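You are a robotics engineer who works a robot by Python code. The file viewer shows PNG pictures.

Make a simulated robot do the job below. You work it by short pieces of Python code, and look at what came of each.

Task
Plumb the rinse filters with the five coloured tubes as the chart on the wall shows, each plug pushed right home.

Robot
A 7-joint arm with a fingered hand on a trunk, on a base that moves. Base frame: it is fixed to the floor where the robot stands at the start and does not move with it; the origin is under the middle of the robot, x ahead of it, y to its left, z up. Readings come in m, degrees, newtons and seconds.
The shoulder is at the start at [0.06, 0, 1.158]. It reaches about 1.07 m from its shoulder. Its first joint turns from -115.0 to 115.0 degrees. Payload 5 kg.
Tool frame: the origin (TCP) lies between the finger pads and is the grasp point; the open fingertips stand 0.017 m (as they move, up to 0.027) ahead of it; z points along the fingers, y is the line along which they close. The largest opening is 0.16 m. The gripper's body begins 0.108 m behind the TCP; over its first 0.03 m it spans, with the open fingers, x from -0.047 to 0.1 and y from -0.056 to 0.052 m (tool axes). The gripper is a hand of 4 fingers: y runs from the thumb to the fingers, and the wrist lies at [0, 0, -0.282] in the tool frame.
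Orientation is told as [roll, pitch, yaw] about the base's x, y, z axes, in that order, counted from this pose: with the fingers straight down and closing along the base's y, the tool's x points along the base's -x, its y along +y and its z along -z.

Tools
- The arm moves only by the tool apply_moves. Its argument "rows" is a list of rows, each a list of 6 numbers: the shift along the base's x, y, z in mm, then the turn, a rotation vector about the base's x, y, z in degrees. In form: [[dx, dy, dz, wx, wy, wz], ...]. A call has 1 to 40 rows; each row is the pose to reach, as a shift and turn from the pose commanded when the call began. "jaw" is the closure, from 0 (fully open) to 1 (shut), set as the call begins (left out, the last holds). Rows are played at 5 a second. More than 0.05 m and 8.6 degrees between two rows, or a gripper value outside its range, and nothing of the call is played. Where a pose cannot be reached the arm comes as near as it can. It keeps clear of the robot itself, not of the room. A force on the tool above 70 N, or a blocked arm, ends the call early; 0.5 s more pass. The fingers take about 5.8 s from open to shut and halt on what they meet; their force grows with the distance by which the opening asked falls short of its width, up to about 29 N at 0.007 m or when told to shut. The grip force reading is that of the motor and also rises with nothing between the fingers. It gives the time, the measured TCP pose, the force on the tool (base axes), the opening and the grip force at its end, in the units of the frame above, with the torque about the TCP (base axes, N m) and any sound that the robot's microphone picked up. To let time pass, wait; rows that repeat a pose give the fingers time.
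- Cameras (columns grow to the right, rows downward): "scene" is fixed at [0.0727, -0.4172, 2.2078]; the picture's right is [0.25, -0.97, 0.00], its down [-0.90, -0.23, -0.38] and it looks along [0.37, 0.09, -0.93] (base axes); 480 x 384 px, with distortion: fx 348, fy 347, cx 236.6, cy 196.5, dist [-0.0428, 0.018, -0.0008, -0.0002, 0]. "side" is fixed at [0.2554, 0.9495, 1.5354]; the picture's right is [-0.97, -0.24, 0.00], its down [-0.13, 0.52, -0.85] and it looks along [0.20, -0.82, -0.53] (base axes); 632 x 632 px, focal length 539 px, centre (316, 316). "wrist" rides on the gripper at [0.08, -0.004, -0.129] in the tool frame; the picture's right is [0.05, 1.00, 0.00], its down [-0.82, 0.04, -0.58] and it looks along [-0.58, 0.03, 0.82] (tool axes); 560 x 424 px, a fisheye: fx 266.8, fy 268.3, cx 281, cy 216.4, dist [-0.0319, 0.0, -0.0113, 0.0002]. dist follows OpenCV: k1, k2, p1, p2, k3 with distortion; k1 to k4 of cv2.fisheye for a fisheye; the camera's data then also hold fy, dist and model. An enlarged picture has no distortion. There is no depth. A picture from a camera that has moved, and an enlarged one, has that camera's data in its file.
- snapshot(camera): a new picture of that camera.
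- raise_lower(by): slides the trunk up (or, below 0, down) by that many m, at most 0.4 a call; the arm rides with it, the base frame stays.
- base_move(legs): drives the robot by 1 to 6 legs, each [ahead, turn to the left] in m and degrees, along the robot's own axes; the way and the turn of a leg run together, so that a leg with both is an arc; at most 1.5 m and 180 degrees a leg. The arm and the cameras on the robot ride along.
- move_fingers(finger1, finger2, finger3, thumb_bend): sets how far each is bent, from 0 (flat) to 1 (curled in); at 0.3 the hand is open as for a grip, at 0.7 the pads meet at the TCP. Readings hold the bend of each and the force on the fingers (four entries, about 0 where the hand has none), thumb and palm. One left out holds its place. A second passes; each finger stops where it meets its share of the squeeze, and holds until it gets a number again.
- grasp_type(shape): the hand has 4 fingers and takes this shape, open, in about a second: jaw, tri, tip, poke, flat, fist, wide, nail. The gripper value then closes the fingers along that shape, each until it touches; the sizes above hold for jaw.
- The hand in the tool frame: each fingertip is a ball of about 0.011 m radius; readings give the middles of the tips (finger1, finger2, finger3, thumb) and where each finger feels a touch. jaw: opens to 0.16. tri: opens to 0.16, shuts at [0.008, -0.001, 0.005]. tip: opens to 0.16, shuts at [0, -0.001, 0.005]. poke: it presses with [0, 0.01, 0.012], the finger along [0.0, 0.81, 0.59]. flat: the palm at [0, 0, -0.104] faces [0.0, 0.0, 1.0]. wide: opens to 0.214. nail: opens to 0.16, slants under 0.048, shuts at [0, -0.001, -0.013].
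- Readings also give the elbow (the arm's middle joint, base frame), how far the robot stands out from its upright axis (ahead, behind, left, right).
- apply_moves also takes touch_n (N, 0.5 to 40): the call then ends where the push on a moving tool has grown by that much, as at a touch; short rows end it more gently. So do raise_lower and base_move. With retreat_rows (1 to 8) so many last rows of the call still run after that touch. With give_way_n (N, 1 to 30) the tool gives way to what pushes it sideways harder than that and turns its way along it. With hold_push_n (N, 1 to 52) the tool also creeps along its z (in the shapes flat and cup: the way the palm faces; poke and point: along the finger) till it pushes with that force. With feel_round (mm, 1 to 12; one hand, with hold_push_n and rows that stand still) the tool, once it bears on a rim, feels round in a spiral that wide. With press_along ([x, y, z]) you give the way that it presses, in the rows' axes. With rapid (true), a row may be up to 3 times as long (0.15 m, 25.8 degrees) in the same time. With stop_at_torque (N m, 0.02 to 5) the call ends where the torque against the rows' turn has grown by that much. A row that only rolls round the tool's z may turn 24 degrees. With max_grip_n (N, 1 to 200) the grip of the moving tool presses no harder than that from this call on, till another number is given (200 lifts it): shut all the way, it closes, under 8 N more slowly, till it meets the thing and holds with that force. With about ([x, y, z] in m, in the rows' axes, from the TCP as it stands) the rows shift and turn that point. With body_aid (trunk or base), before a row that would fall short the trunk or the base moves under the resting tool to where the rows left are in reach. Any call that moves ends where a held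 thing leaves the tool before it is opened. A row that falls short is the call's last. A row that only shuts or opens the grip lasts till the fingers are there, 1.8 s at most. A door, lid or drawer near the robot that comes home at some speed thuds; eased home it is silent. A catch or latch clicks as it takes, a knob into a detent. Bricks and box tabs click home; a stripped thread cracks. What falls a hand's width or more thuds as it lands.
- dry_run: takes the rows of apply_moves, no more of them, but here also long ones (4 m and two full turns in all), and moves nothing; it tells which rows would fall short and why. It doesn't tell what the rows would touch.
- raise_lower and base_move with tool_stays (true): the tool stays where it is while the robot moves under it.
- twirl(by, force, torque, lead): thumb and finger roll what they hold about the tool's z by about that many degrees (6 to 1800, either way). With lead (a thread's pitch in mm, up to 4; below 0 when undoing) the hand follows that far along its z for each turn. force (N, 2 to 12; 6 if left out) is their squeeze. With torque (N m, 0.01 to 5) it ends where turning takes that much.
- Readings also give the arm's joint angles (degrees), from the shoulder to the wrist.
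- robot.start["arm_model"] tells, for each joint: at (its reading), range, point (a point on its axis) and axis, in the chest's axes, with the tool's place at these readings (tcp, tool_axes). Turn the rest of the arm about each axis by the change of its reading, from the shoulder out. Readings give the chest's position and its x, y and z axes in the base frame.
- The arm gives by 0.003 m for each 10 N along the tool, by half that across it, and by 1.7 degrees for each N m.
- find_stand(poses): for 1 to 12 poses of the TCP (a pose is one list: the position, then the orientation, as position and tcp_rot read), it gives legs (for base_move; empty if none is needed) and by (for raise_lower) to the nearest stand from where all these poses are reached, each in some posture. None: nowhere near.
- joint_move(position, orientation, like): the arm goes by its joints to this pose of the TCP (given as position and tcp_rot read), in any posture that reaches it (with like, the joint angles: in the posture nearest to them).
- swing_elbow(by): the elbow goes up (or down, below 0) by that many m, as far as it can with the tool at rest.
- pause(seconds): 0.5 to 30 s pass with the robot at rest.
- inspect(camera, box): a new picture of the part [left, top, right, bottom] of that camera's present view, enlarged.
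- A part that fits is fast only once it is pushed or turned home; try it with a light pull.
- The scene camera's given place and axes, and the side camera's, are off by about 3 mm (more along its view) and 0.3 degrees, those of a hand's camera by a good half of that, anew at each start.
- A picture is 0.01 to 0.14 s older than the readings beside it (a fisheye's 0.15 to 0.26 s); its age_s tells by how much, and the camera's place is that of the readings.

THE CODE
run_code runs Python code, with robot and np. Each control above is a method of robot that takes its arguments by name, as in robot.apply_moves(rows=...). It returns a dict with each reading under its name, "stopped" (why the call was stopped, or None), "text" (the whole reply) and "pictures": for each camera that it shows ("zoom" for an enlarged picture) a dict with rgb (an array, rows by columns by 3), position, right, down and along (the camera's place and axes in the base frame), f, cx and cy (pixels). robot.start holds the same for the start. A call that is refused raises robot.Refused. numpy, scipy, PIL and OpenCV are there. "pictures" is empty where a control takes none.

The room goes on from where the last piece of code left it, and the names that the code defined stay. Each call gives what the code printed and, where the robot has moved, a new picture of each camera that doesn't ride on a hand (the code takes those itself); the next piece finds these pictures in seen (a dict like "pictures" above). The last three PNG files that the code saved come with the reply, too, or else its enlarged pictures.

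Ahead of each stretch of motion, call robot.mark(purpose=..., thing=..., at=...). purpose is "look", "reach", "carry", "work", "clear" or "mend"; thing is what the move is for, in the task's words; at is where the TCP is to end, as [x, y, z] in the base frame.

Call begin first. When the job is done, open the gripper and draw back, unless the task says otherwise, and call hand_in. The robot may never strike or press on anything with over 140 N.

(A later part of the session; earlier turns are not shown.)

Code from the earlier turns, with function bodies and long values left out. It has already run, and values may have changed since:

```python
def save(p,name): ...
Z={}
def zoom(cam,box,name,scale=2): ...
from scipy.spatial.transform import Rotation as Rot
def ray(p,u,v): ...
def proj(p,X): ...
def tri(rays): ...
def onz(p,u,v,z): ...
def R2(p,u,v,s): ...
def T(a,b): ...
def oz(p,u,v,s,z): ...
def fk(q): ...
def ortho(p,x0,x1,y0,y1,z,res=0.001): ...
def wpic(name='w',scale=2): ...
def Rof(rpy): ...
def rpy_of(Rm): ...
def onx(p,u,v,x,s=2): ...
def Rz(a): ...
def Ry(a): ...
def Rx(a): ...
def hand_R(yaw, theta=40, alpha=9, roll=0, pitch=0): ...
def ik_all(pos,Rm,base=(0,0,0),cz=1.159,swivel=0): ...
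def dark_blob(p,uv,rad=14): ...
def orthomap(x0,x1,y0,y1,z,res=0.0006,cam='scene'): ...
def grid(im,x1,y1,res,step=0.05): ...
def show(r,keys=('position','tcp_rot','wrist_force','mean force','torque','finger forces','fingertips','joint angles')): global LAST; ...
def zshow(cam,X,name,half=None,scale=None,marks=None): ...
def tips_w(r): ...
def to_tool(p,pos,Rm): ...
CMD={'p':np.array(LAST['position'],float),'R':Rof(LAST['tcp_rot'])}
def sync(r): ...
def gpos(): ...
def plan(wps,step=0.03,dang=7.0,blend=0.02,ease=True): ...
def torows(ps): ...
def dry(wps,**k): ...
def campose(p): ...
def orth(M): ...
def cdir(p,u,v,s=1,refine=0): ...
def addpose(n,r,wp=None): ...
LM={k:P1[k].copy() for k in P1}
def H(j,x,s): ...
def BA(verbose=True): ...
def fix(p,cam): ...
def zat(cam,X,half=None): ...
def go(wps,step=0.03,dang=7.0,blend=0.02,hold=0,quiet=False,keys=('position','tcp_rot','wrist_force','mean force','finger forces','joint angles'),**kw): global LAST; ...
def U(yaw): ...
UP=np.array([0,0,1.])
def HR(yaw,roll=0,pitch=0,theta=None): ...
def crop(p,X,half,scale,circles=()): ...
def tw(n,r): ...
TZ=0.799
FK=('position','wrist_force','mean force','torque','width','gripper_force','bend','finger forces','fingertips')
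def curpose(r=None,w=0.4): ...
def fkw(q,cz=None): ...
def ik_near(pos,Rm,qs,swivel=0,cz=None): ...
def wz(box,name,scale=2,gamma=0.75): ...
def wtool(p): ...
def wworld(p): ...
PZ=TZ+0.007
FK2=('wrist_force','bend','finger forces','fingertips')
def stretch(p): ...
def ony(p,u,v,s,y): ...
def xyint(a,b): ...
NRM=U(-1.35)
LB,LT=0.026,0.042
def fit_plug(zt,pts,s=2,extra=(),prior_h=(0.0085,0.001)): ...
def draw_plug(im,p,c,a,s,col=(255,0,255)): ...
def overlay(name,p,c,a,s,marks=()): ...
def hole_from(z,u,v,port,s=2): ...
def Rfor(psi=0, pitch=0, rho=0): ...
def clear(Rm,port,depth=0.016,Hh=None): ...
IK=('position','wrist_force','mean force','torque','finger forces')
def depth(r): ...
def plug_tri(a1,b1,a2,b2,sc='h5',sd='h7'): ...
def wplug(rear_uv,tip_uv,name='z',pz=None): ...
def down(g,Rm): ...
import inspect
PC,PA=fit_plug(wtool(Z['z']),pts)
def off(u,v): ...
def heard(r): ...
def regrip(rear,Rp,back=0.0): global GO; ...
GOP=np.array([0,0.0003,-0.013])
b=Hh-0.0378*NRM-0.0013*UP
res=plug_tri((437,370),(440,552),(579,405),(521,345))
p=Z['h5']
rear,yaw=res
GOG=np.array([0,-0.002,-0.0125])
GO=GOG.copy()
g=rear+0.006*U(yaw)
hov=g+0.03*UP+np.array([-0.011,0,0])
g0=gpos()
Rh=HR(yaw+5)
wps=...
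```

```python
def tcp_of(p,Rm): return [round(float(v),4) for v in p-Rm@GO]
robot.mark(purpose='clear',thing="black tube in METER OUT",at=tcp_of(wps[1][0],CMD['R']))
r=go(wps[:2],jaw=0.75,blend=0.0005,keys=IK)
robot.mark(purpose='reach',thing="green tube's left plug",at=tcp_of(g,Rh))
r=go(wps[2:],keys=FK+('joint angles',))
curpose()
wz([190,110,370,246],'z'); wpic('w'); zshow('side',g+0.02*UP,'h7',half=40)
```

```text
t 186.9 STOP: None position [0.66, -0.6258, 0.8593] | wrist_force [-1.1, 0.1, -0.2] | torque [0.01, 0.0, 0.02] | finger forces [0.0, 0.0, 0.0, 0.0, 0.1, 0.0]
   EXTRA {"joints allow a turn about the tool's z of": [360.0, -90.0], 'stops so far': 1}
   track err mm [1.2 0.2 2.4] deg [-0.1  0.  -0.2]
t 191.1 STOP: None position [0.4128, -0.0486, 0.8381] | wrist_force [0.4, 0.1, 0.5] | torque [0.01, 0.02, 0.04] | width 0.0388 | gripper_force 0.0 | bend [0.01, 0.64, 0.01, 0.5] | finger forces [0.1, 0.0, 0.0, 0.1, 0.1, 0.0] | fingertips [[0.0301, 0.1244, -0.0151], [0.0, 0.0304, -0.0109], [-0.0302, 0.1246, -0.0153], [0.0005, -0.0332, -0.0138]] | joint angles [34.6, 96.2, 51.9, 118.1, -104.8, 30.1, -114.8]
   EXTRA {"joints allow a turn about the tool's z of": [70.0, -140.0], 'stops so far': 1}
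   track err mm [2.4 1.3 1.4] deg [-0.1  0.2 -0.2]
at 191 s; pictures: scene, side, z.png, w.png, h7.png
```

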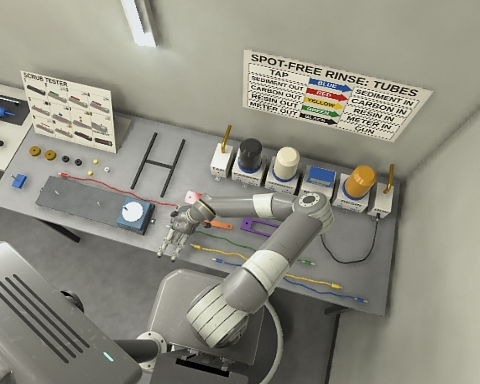

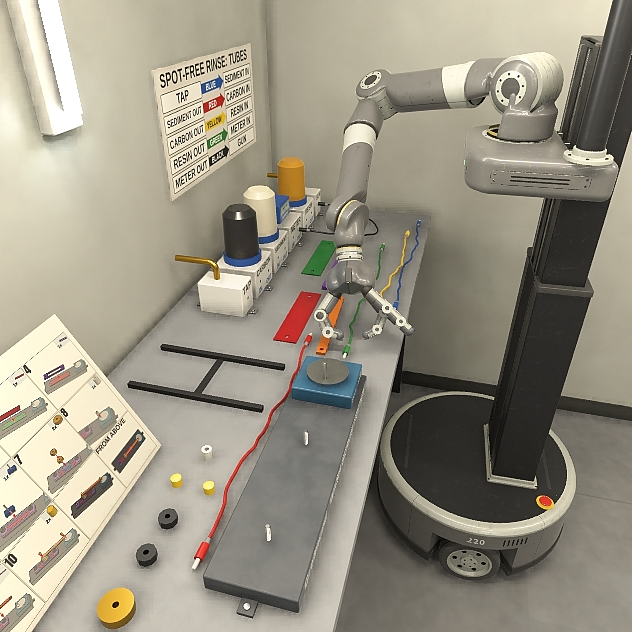

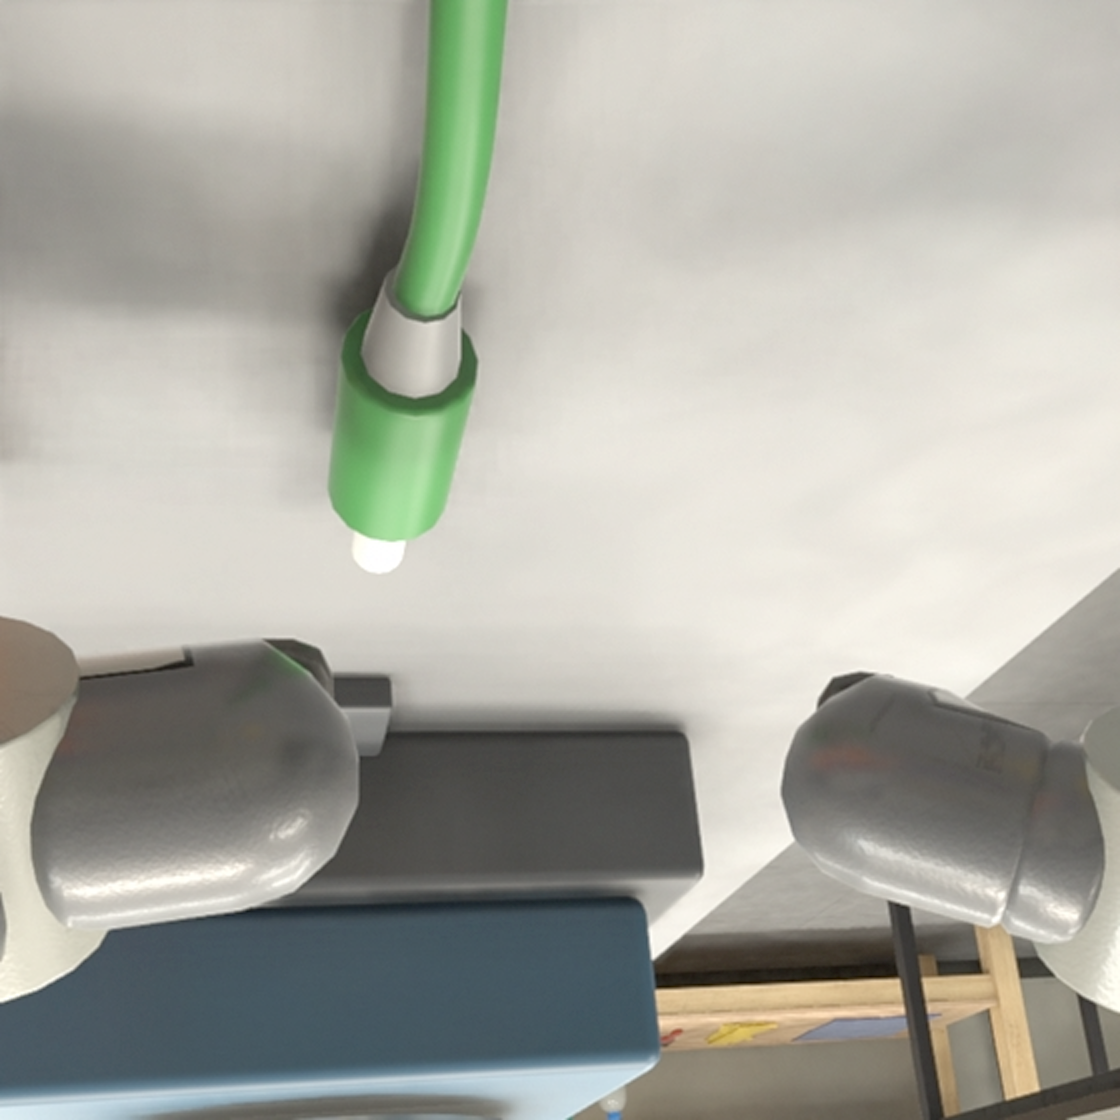

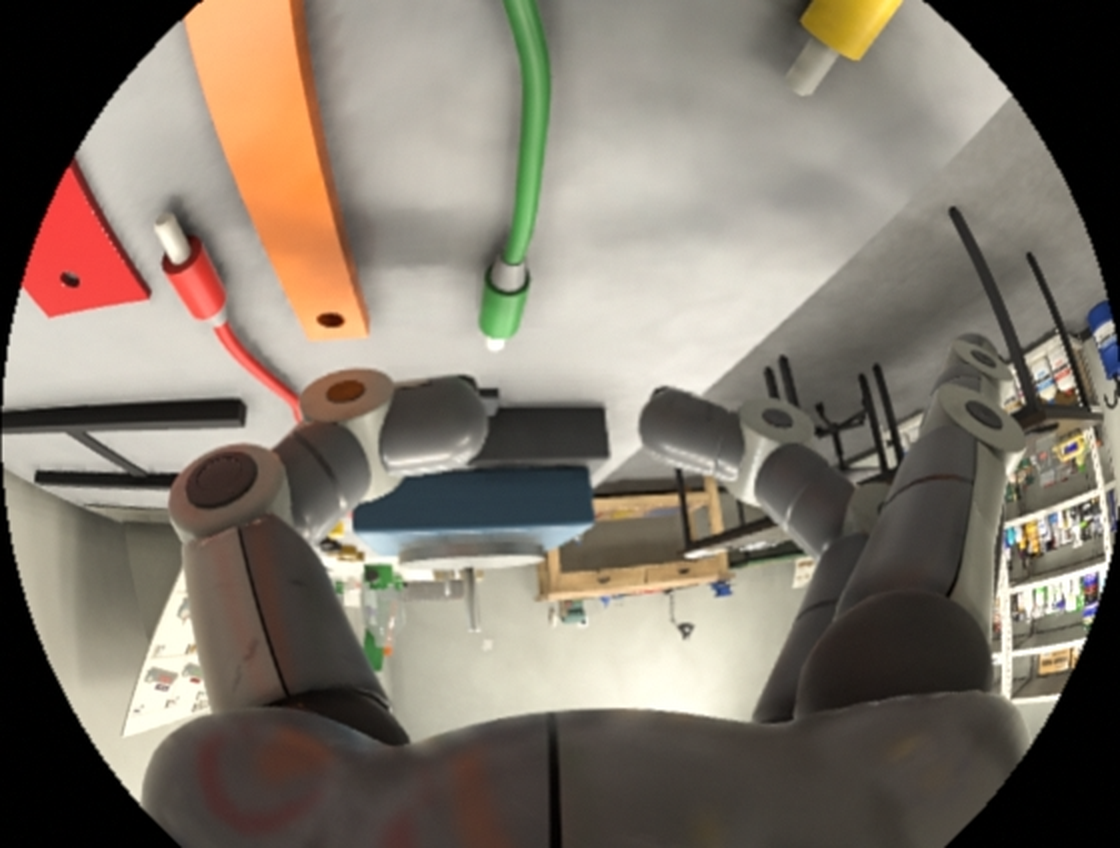

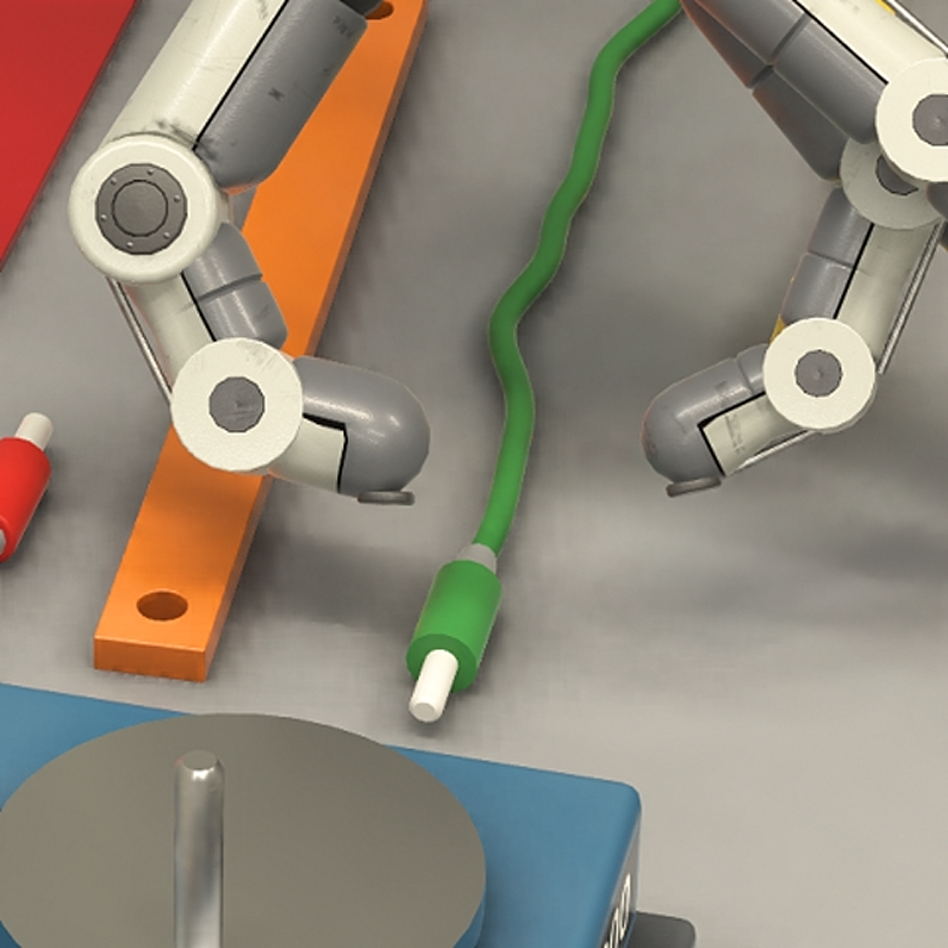

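```python
print(wplug((410,360),(378,549)))
pts={'rear':[(341,362),(346,335),(362,315),(470,340),(478,365),(470,392),(420,412),(385,408),(355,390)],'front':[(329,490),(338,517),(360,534),(400,541),(425,532),(443,510)],'pin':[(352,550),(360,567),(378,574),(397,567),(405,548)]}
c2,a2=fit_plug(wtool(Z['z']),pts,prior_h=(0,1))
print(CMD['p']+CMD['R']@c2, CMD['R']@a2, gpos(), hov)
```

```text
wrist rear [ 0.4281 -0.0624  0.806 ] yaw 89.8 len 0.0383
(array([ 0.4281, -0.0624,  0.806 ]), np.float64(89.78495494162722))
plug rear fwd,left,up mm / yaw,pitch [-153.    -0.9   69.6   -5.7  -37.2] +- [1.4 0.3 0.9 2.4 0.3] rms 4.94
[ 0.4485 -0.2058  0.9148] [-0.111   0.7875 -0.6062] [ 0.4156 -0.0562  0.8471] [ 0.4147 -0.0567  0.8465]
at 191 s; pictures: none, as the robot has not moved
```

```python
gy=-0.0565
wps=[(np.array([0.422,gy,0.838]),None,0.005),(np.array([0.4262,gy,0.829]),None,0.005),(np.array([0.4255,gy,0.8235]),None,0.004),(np.array([0.4150,gy,0.8205]),None,0.004),(np.array([0.4140,gy,0.8125]),None,0.0015)]
r=go(wps,blend=0.002,jaw=0.865,touch_n=2.5,keys=FK)
print(gpos())
wz([190,110,370,246],'z'); zshow('side',g+0.02*UP,'h7',half=40)
```

```text
t 194.4 STOP: stopped in row 14: the force on the tool changed by as much as was asked; the commanded pose now lies on the row's line, as far along as the tool got position [0.41, -0.0497, 0.8059] | wrist_force [0.1, 0.1, 0.6] | torque [-0.01, -0.02, -0.04] | width 0.0206 | gripper_force 0.0 | bend [0.02, 0.7, 0.02, 0.55] | finger forces [0.0, 0.0, 0.0, 0.0, 0.8, 0.0] | fingertips [[0.0311, 0.1242, -0.0151], [-0.0002, 0.0207, -0.0112], [-0.0291, 0.1239, -0.0153], [-0.0001, -0.0222, -0.0142]]
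   EXTRA {'touch': [None, None, None, [0.0071, -0.0238, -0.0026]], "joints allow a turn about the tool's z of": [50.0, -140.0], 'stops so far': 1, 'stopped in row 14': "the force on the tool changed by as much as was asked; the commanded pose now lies on the row's line, as far along as the tool got"}
   track err mm [0. 0. 0.] deg [0. 0. 0.]
[ 0.4142 -0.0565  0.8157]
at 194 s; pictures: scene, side, z.png, h7.png
```

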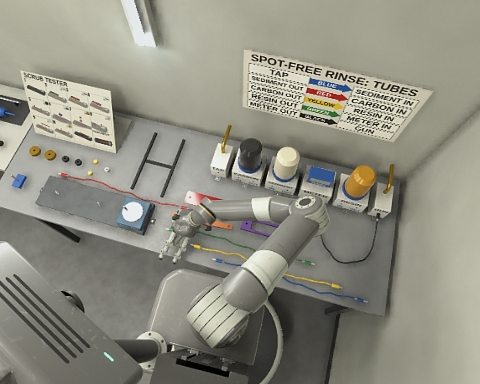

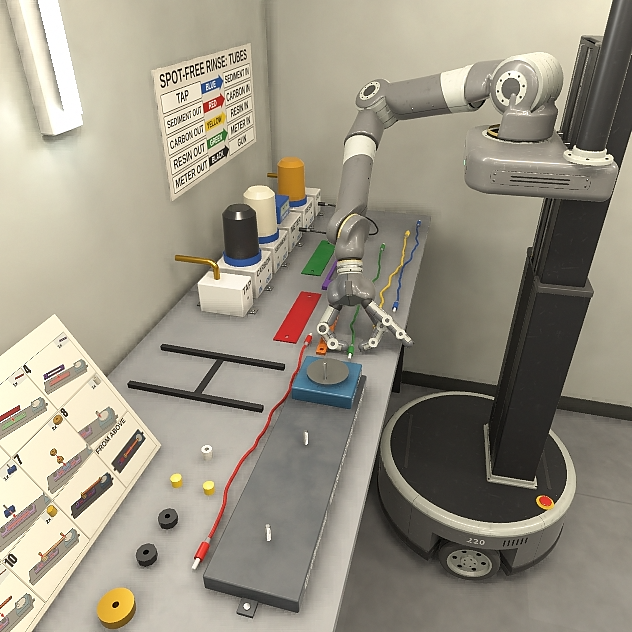

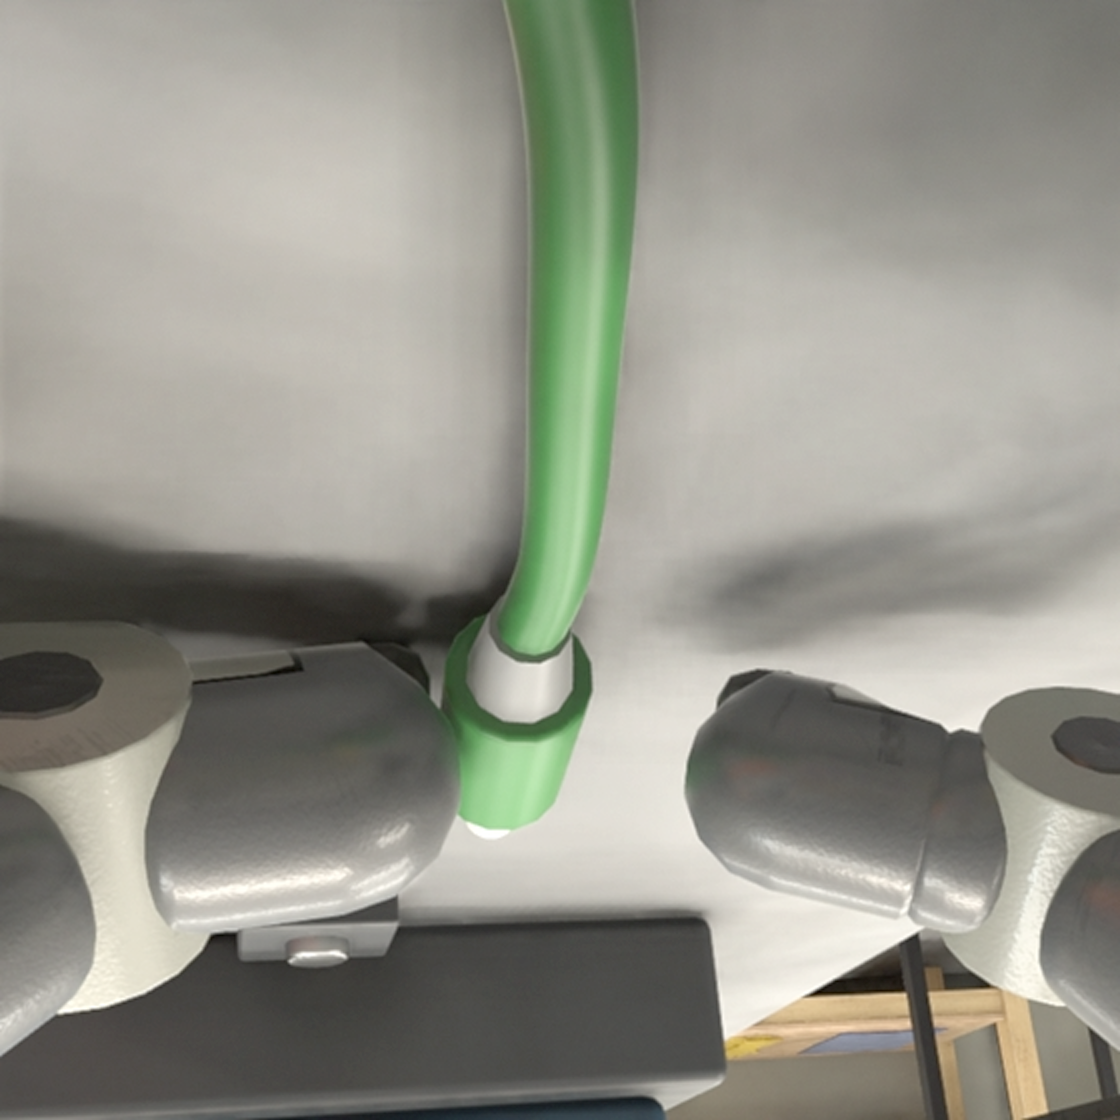

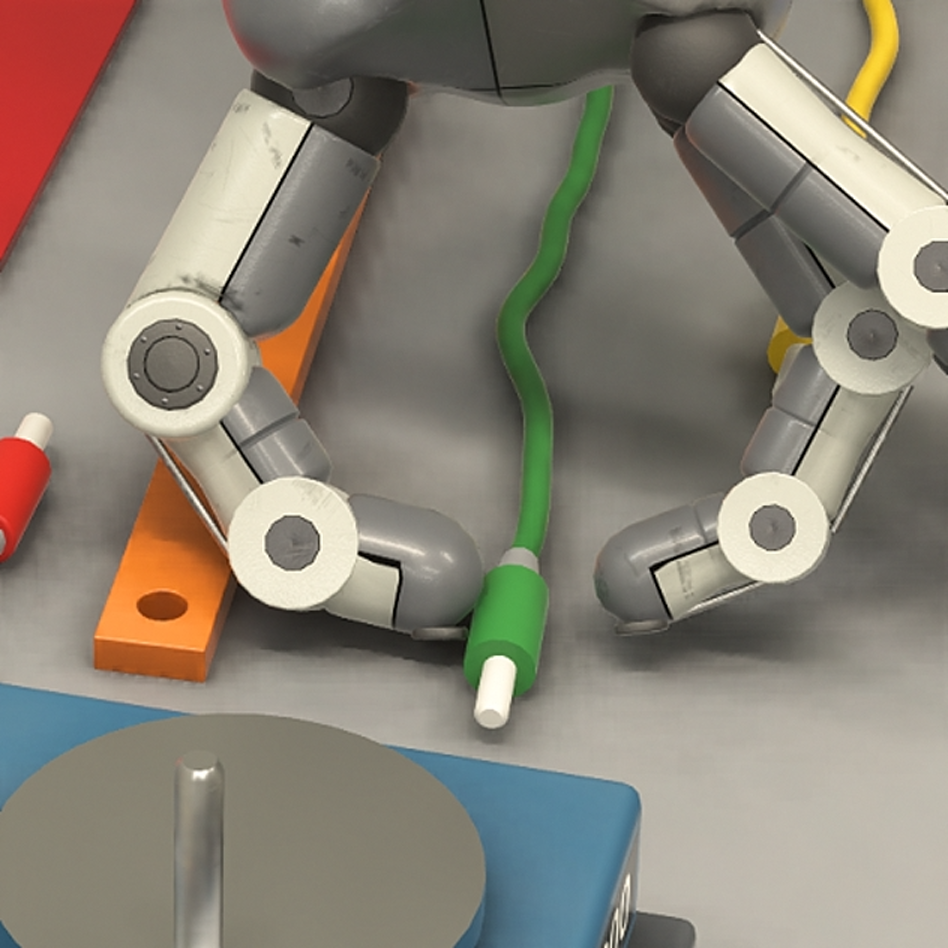

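```python
print(wplug((518,678),(488,810)), gpos())
LEFT=np.cross(UP,NRM)
def nb_clear(Rm,tcp,port,nb,dy=0.0):
    # distances of thumb / finger links to a neighbour plug's body and first 10 mm of tube
    o=LM[nb]+np.array([0.002,0.0005,0.0025])
    chains={'thumb':[((0,-0.0154-dy,-0.013),.012),((0,-0.041-dy,-0.018),.0125),((0,-0.068-dy/2,-0.053),.0125)],
            'f2':[((0,0.014+dy,-0.012),.0102),((0,0.038+dy,-0.024),.0105),((0,0.056+dy/2,-0.062),.011)],
            'f3':[((-0.03,0.1255,-0.0155),.0102),((-0.03,0.108,-0.03),.0105),((-0.03,0.075,-0.06),.011)],
            'f1':[((0.03,0.1255,-0.0155),.0102),((0.03,0.108,-0.03),.0105),((0.03,0.075,-0.06),.011)]}
    out={}
    for k,ch in chains.items():
        db=dt=9
        for (a,ra),(b_,rb) in zip(ch[:-1],ch[1:]):
            for t in np.linspace(0,1,15):
                q=tcp+Rm@((1-t)*np.array(a)+t*np.array(b_))-o; rr=(1-t)*ra+t*rb
                ax=-q@NRM; rad=np.linalg.norm(q+ax*NRM)
                db=min(db,np.hypot(max(0,ax-0.026),max(0,rad-0.007))-rr)
                dt=min(dt,np.hypot(max(0,ax-0.036),rad)-0.003-rr)
        out[k]=(round(1000*db,1),round(1000*dt,1))
    return {k:tuple(float(x) for x in v) for k,v in out.items() if min(v)<12}
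DH=np.array([0.0001,0.0005,0.0036])
H0=LM['MI']+DH
for a in [(2,2,4),(2,2,0),(2,2,-3),(1,2,-3),(3,2,-3)]:
    R_=Rfor(*a); print(a)
    print('  insert',nb_clear(R_,H0+0.012*NRM-R_@(PC+LT*PA),'MI','MO'),' open',nb_clear(R_,H0+0.012*NRM-R_@(PC+LT*PA),'MI','MO',0.004))
    print('  regrip open',nb_clear(R_,H0-0.0378*NRM-0.0013*UP-R_@GOP,'MI','MO',0.004),' home',nb_clear(R_,H0-0.031*NRM-0.0013*UP-R_@GOP,'MI','MO'))
    clear(R_,'MI',0.011)
```

```text
wrist rear [ 0.4177 -0.0582  0.806 ] yaw 94.2 len 0.0397
(array([ 0.4177, -0.0582,  0.806 ]), np.float64(94.20376704089398)) [ 0.4142 -0.0565  0.8157]
(2, 2, 4)
  insert {'thumb': (3.9, 6.8)}  open {'thumb': (0.9, 4.2)}
  regrip open {'thumb': (6.6, 2.1)}  home {'thumb': (4.1, 2.3)}
f3nail gap 4.9 y -0.428 z 0.876 | f3tip gap 1.6 y -0.439 z 0.874 | f3dip gap 8.6 y -0.458 z 0.884 | thumb gap 13.4 y -0.583 z 0.844 | thnail gap 13.9 y -0.574 z 0.840 | f2nail gap 15.7 y -0.559 z 0.841 | thdip gap 14.4 y -0.605 z 0.847 | thpip gap 30.3 y -0.635 z 0.873 | block gap 27.8 y -0.572 z 0.961 | wrist gap 182.0 y -0.585 z 1.064
(2, 2, 0)
  insert {'thumb': (6.7, 10.1)}  open {'thumb': (3.7, 7.4)}
  regrip open {'thumb': (7.3, 4.3)}  home {'thumb': (5.7, 5.3)}
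f3nail gap 4.6 y -0.426 z 0.867 | f3tip gap 1.4 y -0.437 z 0.865 | f3dip gap 8.4 y -0.455 z 0.877 | thumb gap 13.5 y -0.582 z 0.846 | thnail gap 13.9 y -0.574 z 0.841 | f2nail gap 15.7 y -0.559 z 0.840 | thdip gap 14.5 y -0.604 z 0.850 | thpip gap 30.6 y -0.632 z 0.878 | block gap 28.1 y -0.563 z 0.961 | wrist gap 182.6 y -0.569 z 1.065
(2, 2, -3)
  insert {'thumb': (8.7, 12.4)}  open {'thumb': (5.7, 9.6)}
  regrip open {'thumb': (7.9, 6.0)}  home {'thumb': (6.9, 7.4)}
f3nail gap 4.4 y -0.425 z 0.860 | f3tip gap 1.2 y -0.436 z 0.858 | f3dip gap 8.3 y -0.453 z 0.871 | thumb gap 13.5 y -0.582 z 0.847 | thnail gap 13.9 y -0.573 z 0.841 | f2nail gap 15.7 y -0.559 z 0.840 | thdip gap 14.6 y -0.603 z 0.852 | thpip gap 30.8 y -0.630 z 0.882 | block gap 28.3 y -0.557 z 0.961 | wrist gap 183.0 y -0.557 z 1.065
(1, 2, -3)
  insert {'thumb': (9.4, 12.9)}  open {'thumb': (6.4, 10.2)}
  regrip open {'thumb': (8.5, 6.3)}  home {'thumb': (7.4, 7.6)}
f3nail gap 2.0 y -0.425 z 0.860 | f3tip gap -1.0 y -0.436 z 0.858 | f3dip gap 6.4 y -0.453 z 0.871 | thumb gap 13.9 y -0.581 z 0.847 | thnail gap 14.1 y -0.574 z 0.841 | f2nail gap 15.6 y -0.559 z 0.840 | thdip gap 15.3 y -0.603 z 0.852 | thpip gap 32.0 y -0.629 z 0.882 | block gap 28.2 y -0.556 z 0.961 | wrist gap 183.0 y -0.554 z 1.065
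(3, 2, -3)
  insert {'thumb': (8.1, 11.9)}  open {'thumb': (5.1, 9.1)}
  regrip open {'thumb': (7.4, 5.7)}  home {'thumb': (6.5, 7.3)}
f3nail gap 6.8 y -0.424 z 0.860 | f3tip gap 3.5 y -0.435 z 0.858 | f3dip gap 10.2 y -0.453 z 0.871 | thumb gap 13.2 y -0.582 z 0.847 | thnail gap 13.7 y -0.573 z 0.841 | f2nail gap 15.7 y -0.558 z 0.840 | thdip gap 13.9 y -0.604 z 0.852 | thpip gap 29.6 y -0.630 z 0.882 | block gap 28.4 y -0.557 z 0.961 | wrist gap 183.1 y -0.560 z 1.065
at 194 s; pictures: none, as the robot has not moved
```

```python
def close_on(shift=np.zeros(3),hold=6):
    r=go([(gpos()+shift-0.001*UP,None,0.002)],hold=hold,jaw=1.0,max_grip_n=200,keys=FK)
    return r
def ff(r): return r['finger forces'] if 'finger forces' in r else r.get('finger_forces')
r=close_on(np.array([0.004,0,0]),hold=4)
print(ff(r))
```

```text
t 197.0 STOP: None position [0.4128, -0.0501, 0.8065] | wrist_force [-5.1, -0.2, 3.9] | mean force [-4.09, 0.1, 3.68] | torque [-0.13, 0.25, -0.11] | width 0.0035 | gripper_force 28.9 | bend [0.12, 0.74, 0.27, 0.58] | finger forces [4.3, 23.6, 0.0, 0.1, 23.3, 0.1] | fingertips [[0.0303, 0.1119, -0.0046], [0.0001, 0.0119, -0.0111], [-0.03, 0.0953, 0.0045], [-0.0001, -0.0185, -0.0138]]
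   EXTRA {'touch': [[0.0349, 0.1057, -0.0008], [-0.0002, 0.004, -0.0026], None, [0.0007, -0.0095, -0.002]], "joints allow a turn about the tool's z of": [50.0, -140.0], 'stops so far': 1}
   track err mm [-1.2 -0.4  1.6] deg [-0.1  0.6 -0.4]
[4.3, 23.6, 0.0, 0.1, 23.3, 0.1]
at 197 s; pictures: scene, side
```

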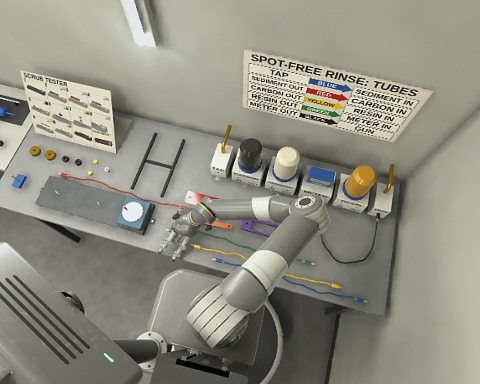

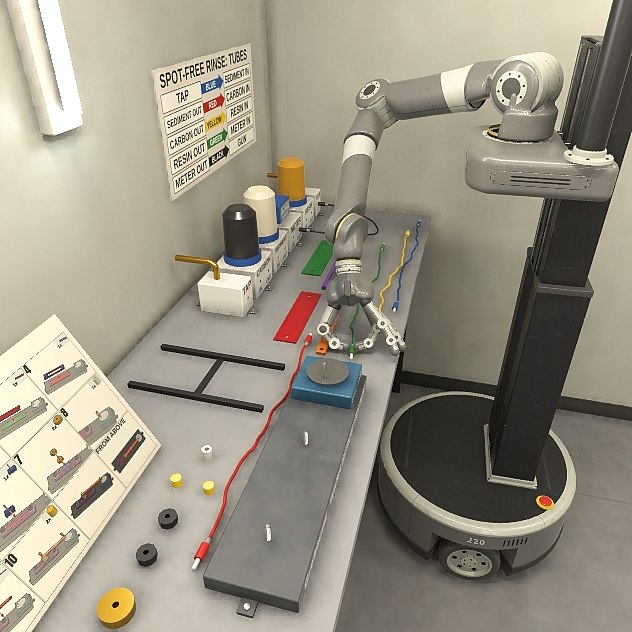

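```python
wz([230,165,330,241],'z')
port='MI'; H0=LM[port]+DH
Rm=Rfor(2.5,2,2)
def pre(H0,Rm,d=0.014): return H0-d*NRM-Rm@(PC+LT*PA)+Rm@GOG
tgt=pre(H0,Rm); g0=gpos()
wps=[(g0+0.015*UP,None,0.008),(np.array([0.42,-0.10,0.90]),HR(90,0,4),0.035),(np.array([0.445,-0.26,0.99]),HR(70,0,10),0.04),(np.array([0.50,-0.44,0.99]),HR(35,0,12),0.04),(np.array([0.57,-0.555,0.895]),HR(5,0,3),0.035),(tgt-0.035*NRM+0.008*UP,Rm,0.025),(tgt,Rm,0.014)]
print(tgt); dry(wps)
```

```text
[ 0.6467 -0.5657  0.8478]
every row is in reach
fingertips at the last pose, as now bent (base frame): [[0.622, -0.452, 0.828], [0.648, -0.552, 0.847], [0.678, -0.468, 0.854], [0.648, -0.582, 0.849]]
at 197 s; pictures: scene, side, z.png
```

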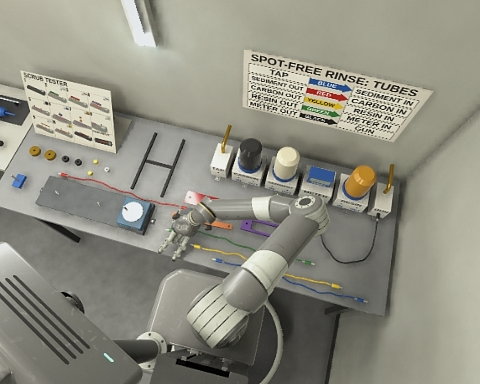

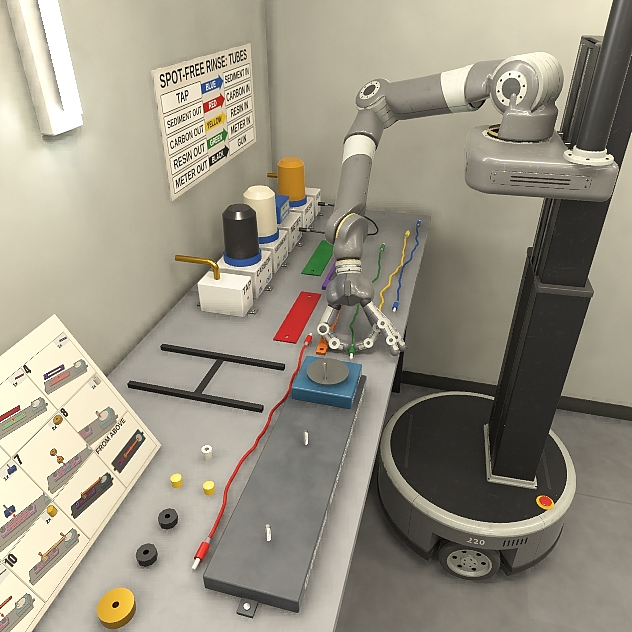

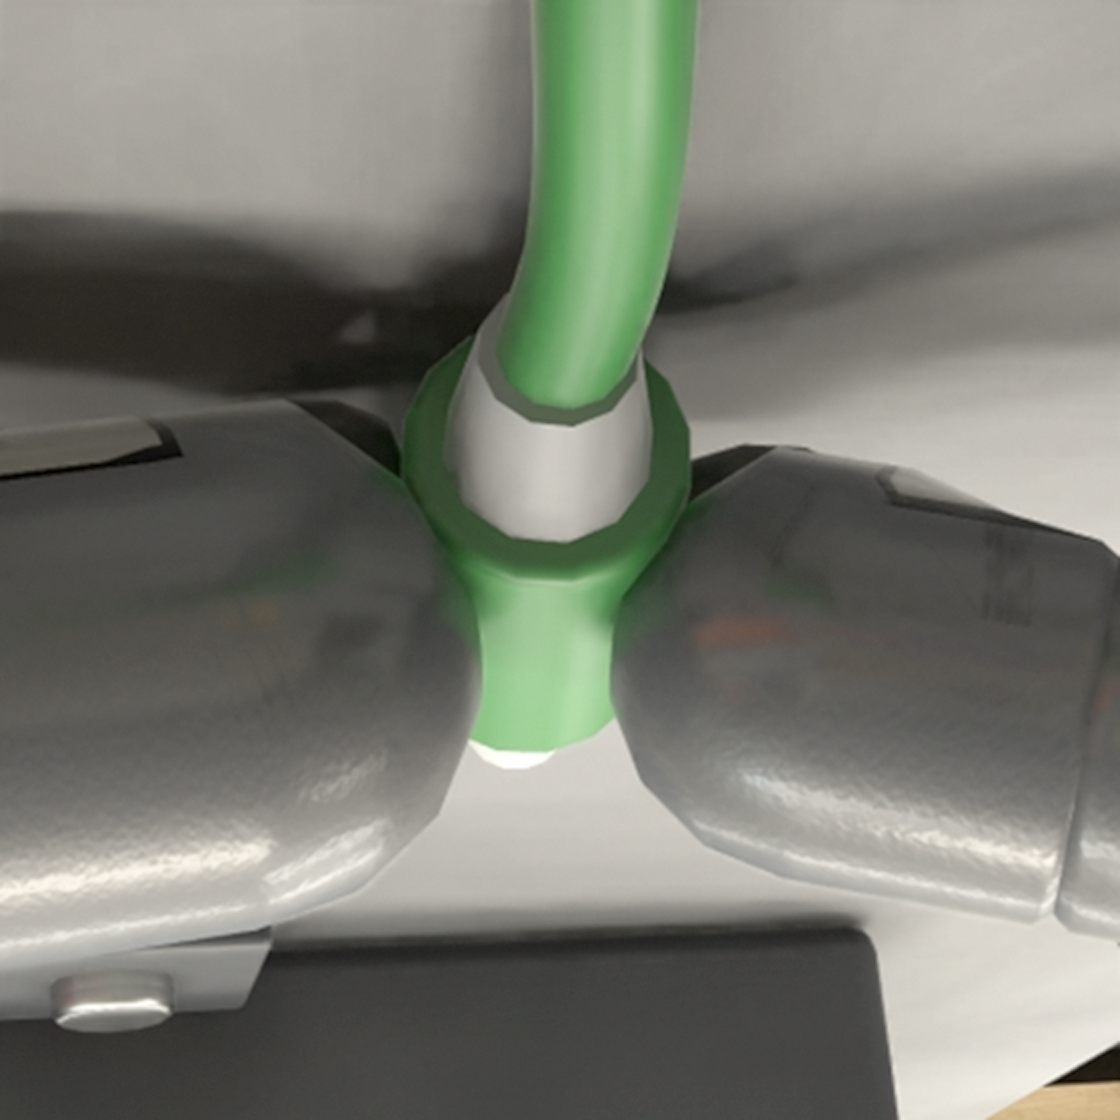

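```python
def carry(wps,thing):
    robot.mark(purpose='carry',thing=thing,at=tcp_of(wps[-1][0],wps[-1][1]))
    r=robot.move_fingers(finger1=0.0,finger3=0.0); show(r,FK2)
    if ff(r)[1]<15: print('WEAK GRIP'); return r
    r=go(wps,hold=1,keys=FK+('joint angles',))
    curpose()
    wz([230,165,330,241],'z'); wpic('w')
    return r
r=carry(wps,"green tube's left plug to METER IN")
```

```text
t 198.0 STOP: None wrist_force [-1.2, -0.5, 3.6] | bend [0.0, 0.74, 0.04, 0.58] | finger forces [0.0, 25.1, 0.0, 0.1, 23.3, 0.0] | fingertips [[0.0296, 0.1264, -0.0154], [0.0001, 0.0119, -0.0111], [-0.0293, 0.1203, -0.0107], [-0.0001, -0.0185, -0.0138]]
   EXTRA {'touch': [None, [0.0001, 0.004, -0.0025], None, [0.0008, -0.0084, -0.0016]], 'stops so far': 1}
t 203.5 STOP: None position [0.6545, -0.5629, 0.8374] | wrist_force [1.1, 1.0, -0.7] | torque [0.0, 0.02, -0.02] | width 0.1312 | gripper_force 24.1 | bend [0.0, 0.74, 0.01, 0.58] | finger forces [0.0, 23.5, 0.0, 0.0, 23.5, 0.0] | fingertips [[0.0298, 0.125, -0.0158], [-0.0006, 0.0108, -0.0111], [-0.0293, 0.1246, -0.0136], [-0.0008, -0.0181, -0.0133]] | joint angles [50.3, 69.6, 19.8, 109.8, -15.1, -26.7, -109.4]
   EXTRA {'touch': [None, [0.0008, 0.0044, -0.0018], None, [0.0009, -0.0095, -0.0019]], "joints allow a turn about the tool's z of": [230.0, -190.0], 'stops so far': 1}
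   track err mm [ 0.7  0.1 -0.3] deg [-0.1  0.1  0.1]
at 204 s; pictures: scene, side, z.png, w.png
```

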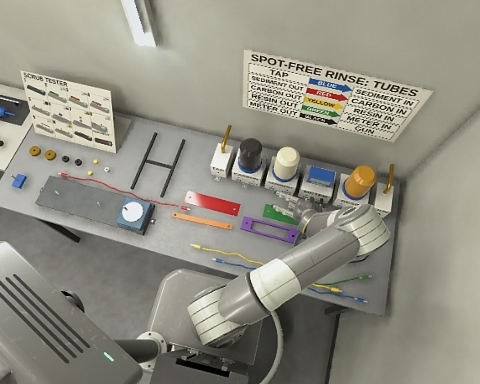

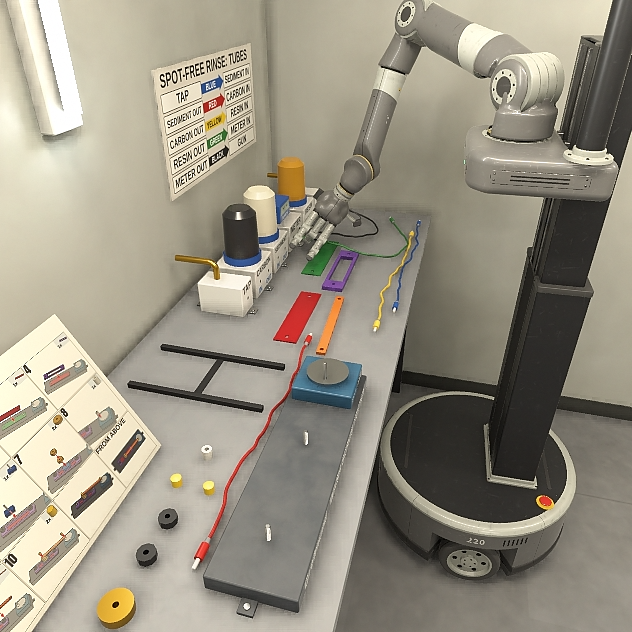

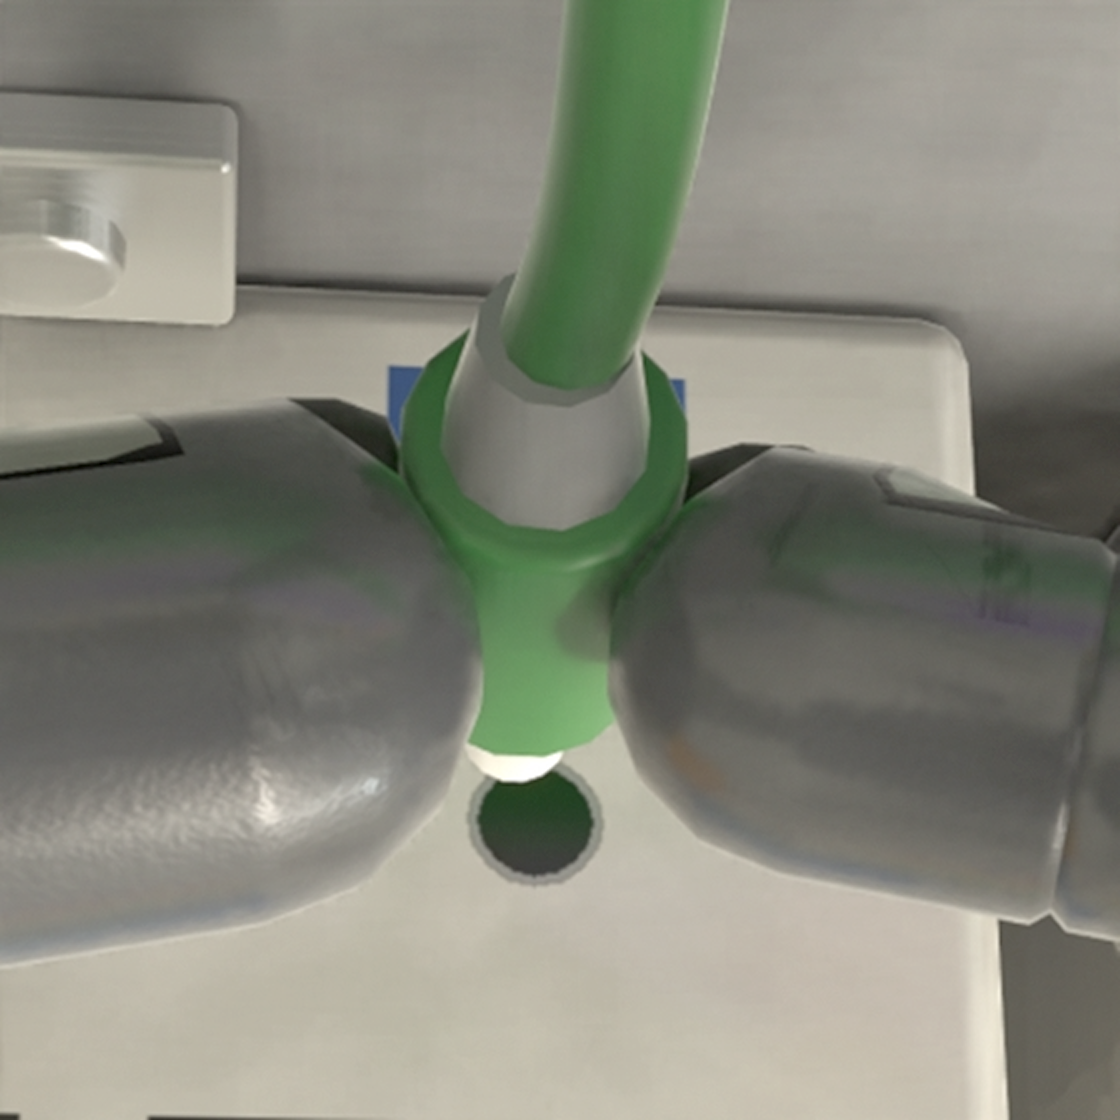

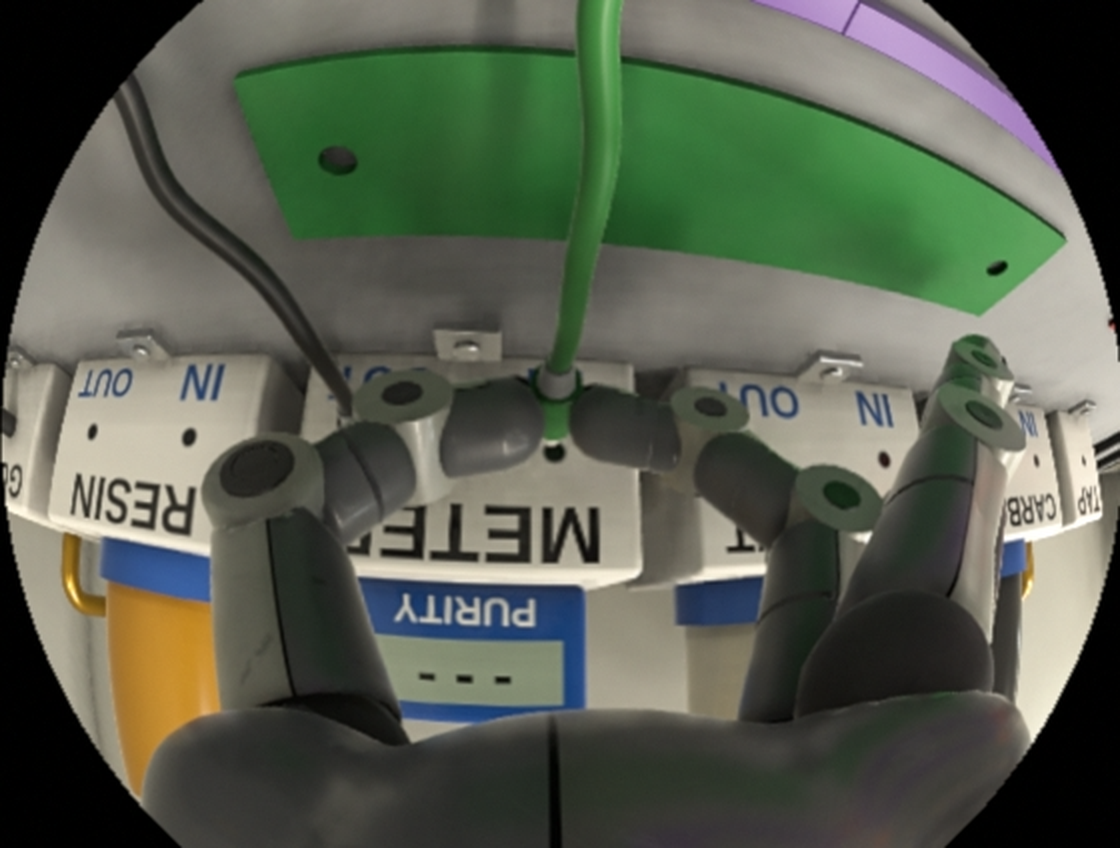

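```python
pts={'rear':[(400,440),(404,405),(428,362),(463,335),(645,353),(673,382),(688,425),(686,470),(560,570),(510,567),(610,555)],'front':[(473,742),(500,754),(548,754),(588,743),(610,724)],'pin':[(468,752),(485,773),(518,782),(548,772),(562,753)]}
PC,PA=fit_plug(wtool(Z['z']),pts)
GO=PC+LT*PA
Hh=off(536,821)
print(PC,PA,Hh-LM[port]); Rm=Rfor(2.5,2,2); print(np.degrees(Rot.from_matrix(Rm@CMD['R'].T).as_rotvec()))
clear(Rm,port,0.011); print(nb_clear(Rm,Hh+0.012*NRM-Rm@GO,'MI','MO',0.003))
```

```text
plug rear fwd,left,up mm / yaw,pitch [-5.4 -0.  -9.4 -0.5  2.7] +- [0.6 0.1 0.2 0.1 0.2] rms 0.66
H2 [ 0.6978 -0.5625  0.8401] hole - tip: fwd,left,up mm [13.9364  2.7539  0.8044]
[ 0.0099 -0.003  -0.0074] [-0.836  -0.009   0.5487] [0.     0.0007 0.0029]
[ 0.0279  0.2717 -1.0781]
f3nail gap 2.9 y -0.424 z 0.873 | f3tip gap -0.2 y -0.435 z 0.871 | f3dip gap 6.9 y -0.453 z 0.882 | thumb gap 13.3 y -0.579 z 0.847 | thnail gap 13.7 y -0.571 z 0.842 | f2nail gap 15.3 y -0.556 z 0.842 | thdip gap 14.5 y -0.601 z 0.850 | thpip gap 30.7 y -0.630 z 0.878 | block gap 27.1 y -0.564 z 0.963 | wrist gap 181.1 y -0.572 z 1.067
{'thumb': (6.0, 9.4)}
at 204 s; pictures: none, as the robot has not moved
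```

```python
def insert(thing,Rm,dep=0.0115):
    robot.mark(purpose='work',thing=thing,at=tcp_of(Hh+0.016*NRM,Rm))
    r=go([(Hh-0.005*NRM,Rm,0.004),(Hh-0.001*NRM,Rm,0.0015),(Hh+dep*NRM,Rm,0.002)],blend=0.001,keys=IK,touch_n=8)
    print('depth',depth(r)); return r
def behind(Rp,back=0.002):
    global GO,b
    GO=GOP.copy()
    g=gpos(); b=Hh-0.0385*NRM-0.0013*UP-0.0005*LEFT
    wp=[(g-back*NRM,None,back/3),(b+0.005*UP+0.003*NRM,Rp,0.005),(b,Rp,0.003)]
    return go(wp,blend=0.0005,jaw=0.885,keys=IK+('bend',))
Rm=Rfor(3.3,2.3,2)
r=insert("push green tube's plug home in METER IN",Rm)
if not r['stopped']:
    r=behind(Rfor(3.3,2.3,1))
wz([230,165,330,241],'z'); zshow('side',LM[port],'h6',half=20)
```

```text
t 206.9 STOP: None position [0.6771, -0.5603, 0.8388] | wrist_force [-6.6, 2.0, -0.3] | torque [0.0, 0.0, 0.04] | finger forces [0.1, 25.1, 0.1, 0.0, 23.3, 0.0]
   EXTRA {'touch': [None, [0.0002, 0.0036, -0.0017], None, [0.0006, -0.0097, -0.0015]], "joints allow a turn about the tool's z of": [230.0, -190.0], 'stops so far': 1}
   track err mm [-2.5  0.4  0.5] deg [-0.   0.4 -0. ]
depth 9.0
t 209.7 STOP: None position [0.6675, -0.5622, 0.8294] | wrist_force [0.2, -0.1, 0.6] | torque [0.01, 0.02, -0.01] | finger forces [0.1, 0.0, 0.0, 0.1, 0.1, 0.0] | bend [0.01, 0.71, 0.01, 0.56]
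   EXTRA {"joints allow a turn about the tool's z of": [220.0, -190.0], 'stops so far': 1}
   track err mm [ 0.6 -0.3  1.1] deg [ 0.2 -0.   0.1]
at 210 s; pictures: scene, side, z.png, h6.png
```

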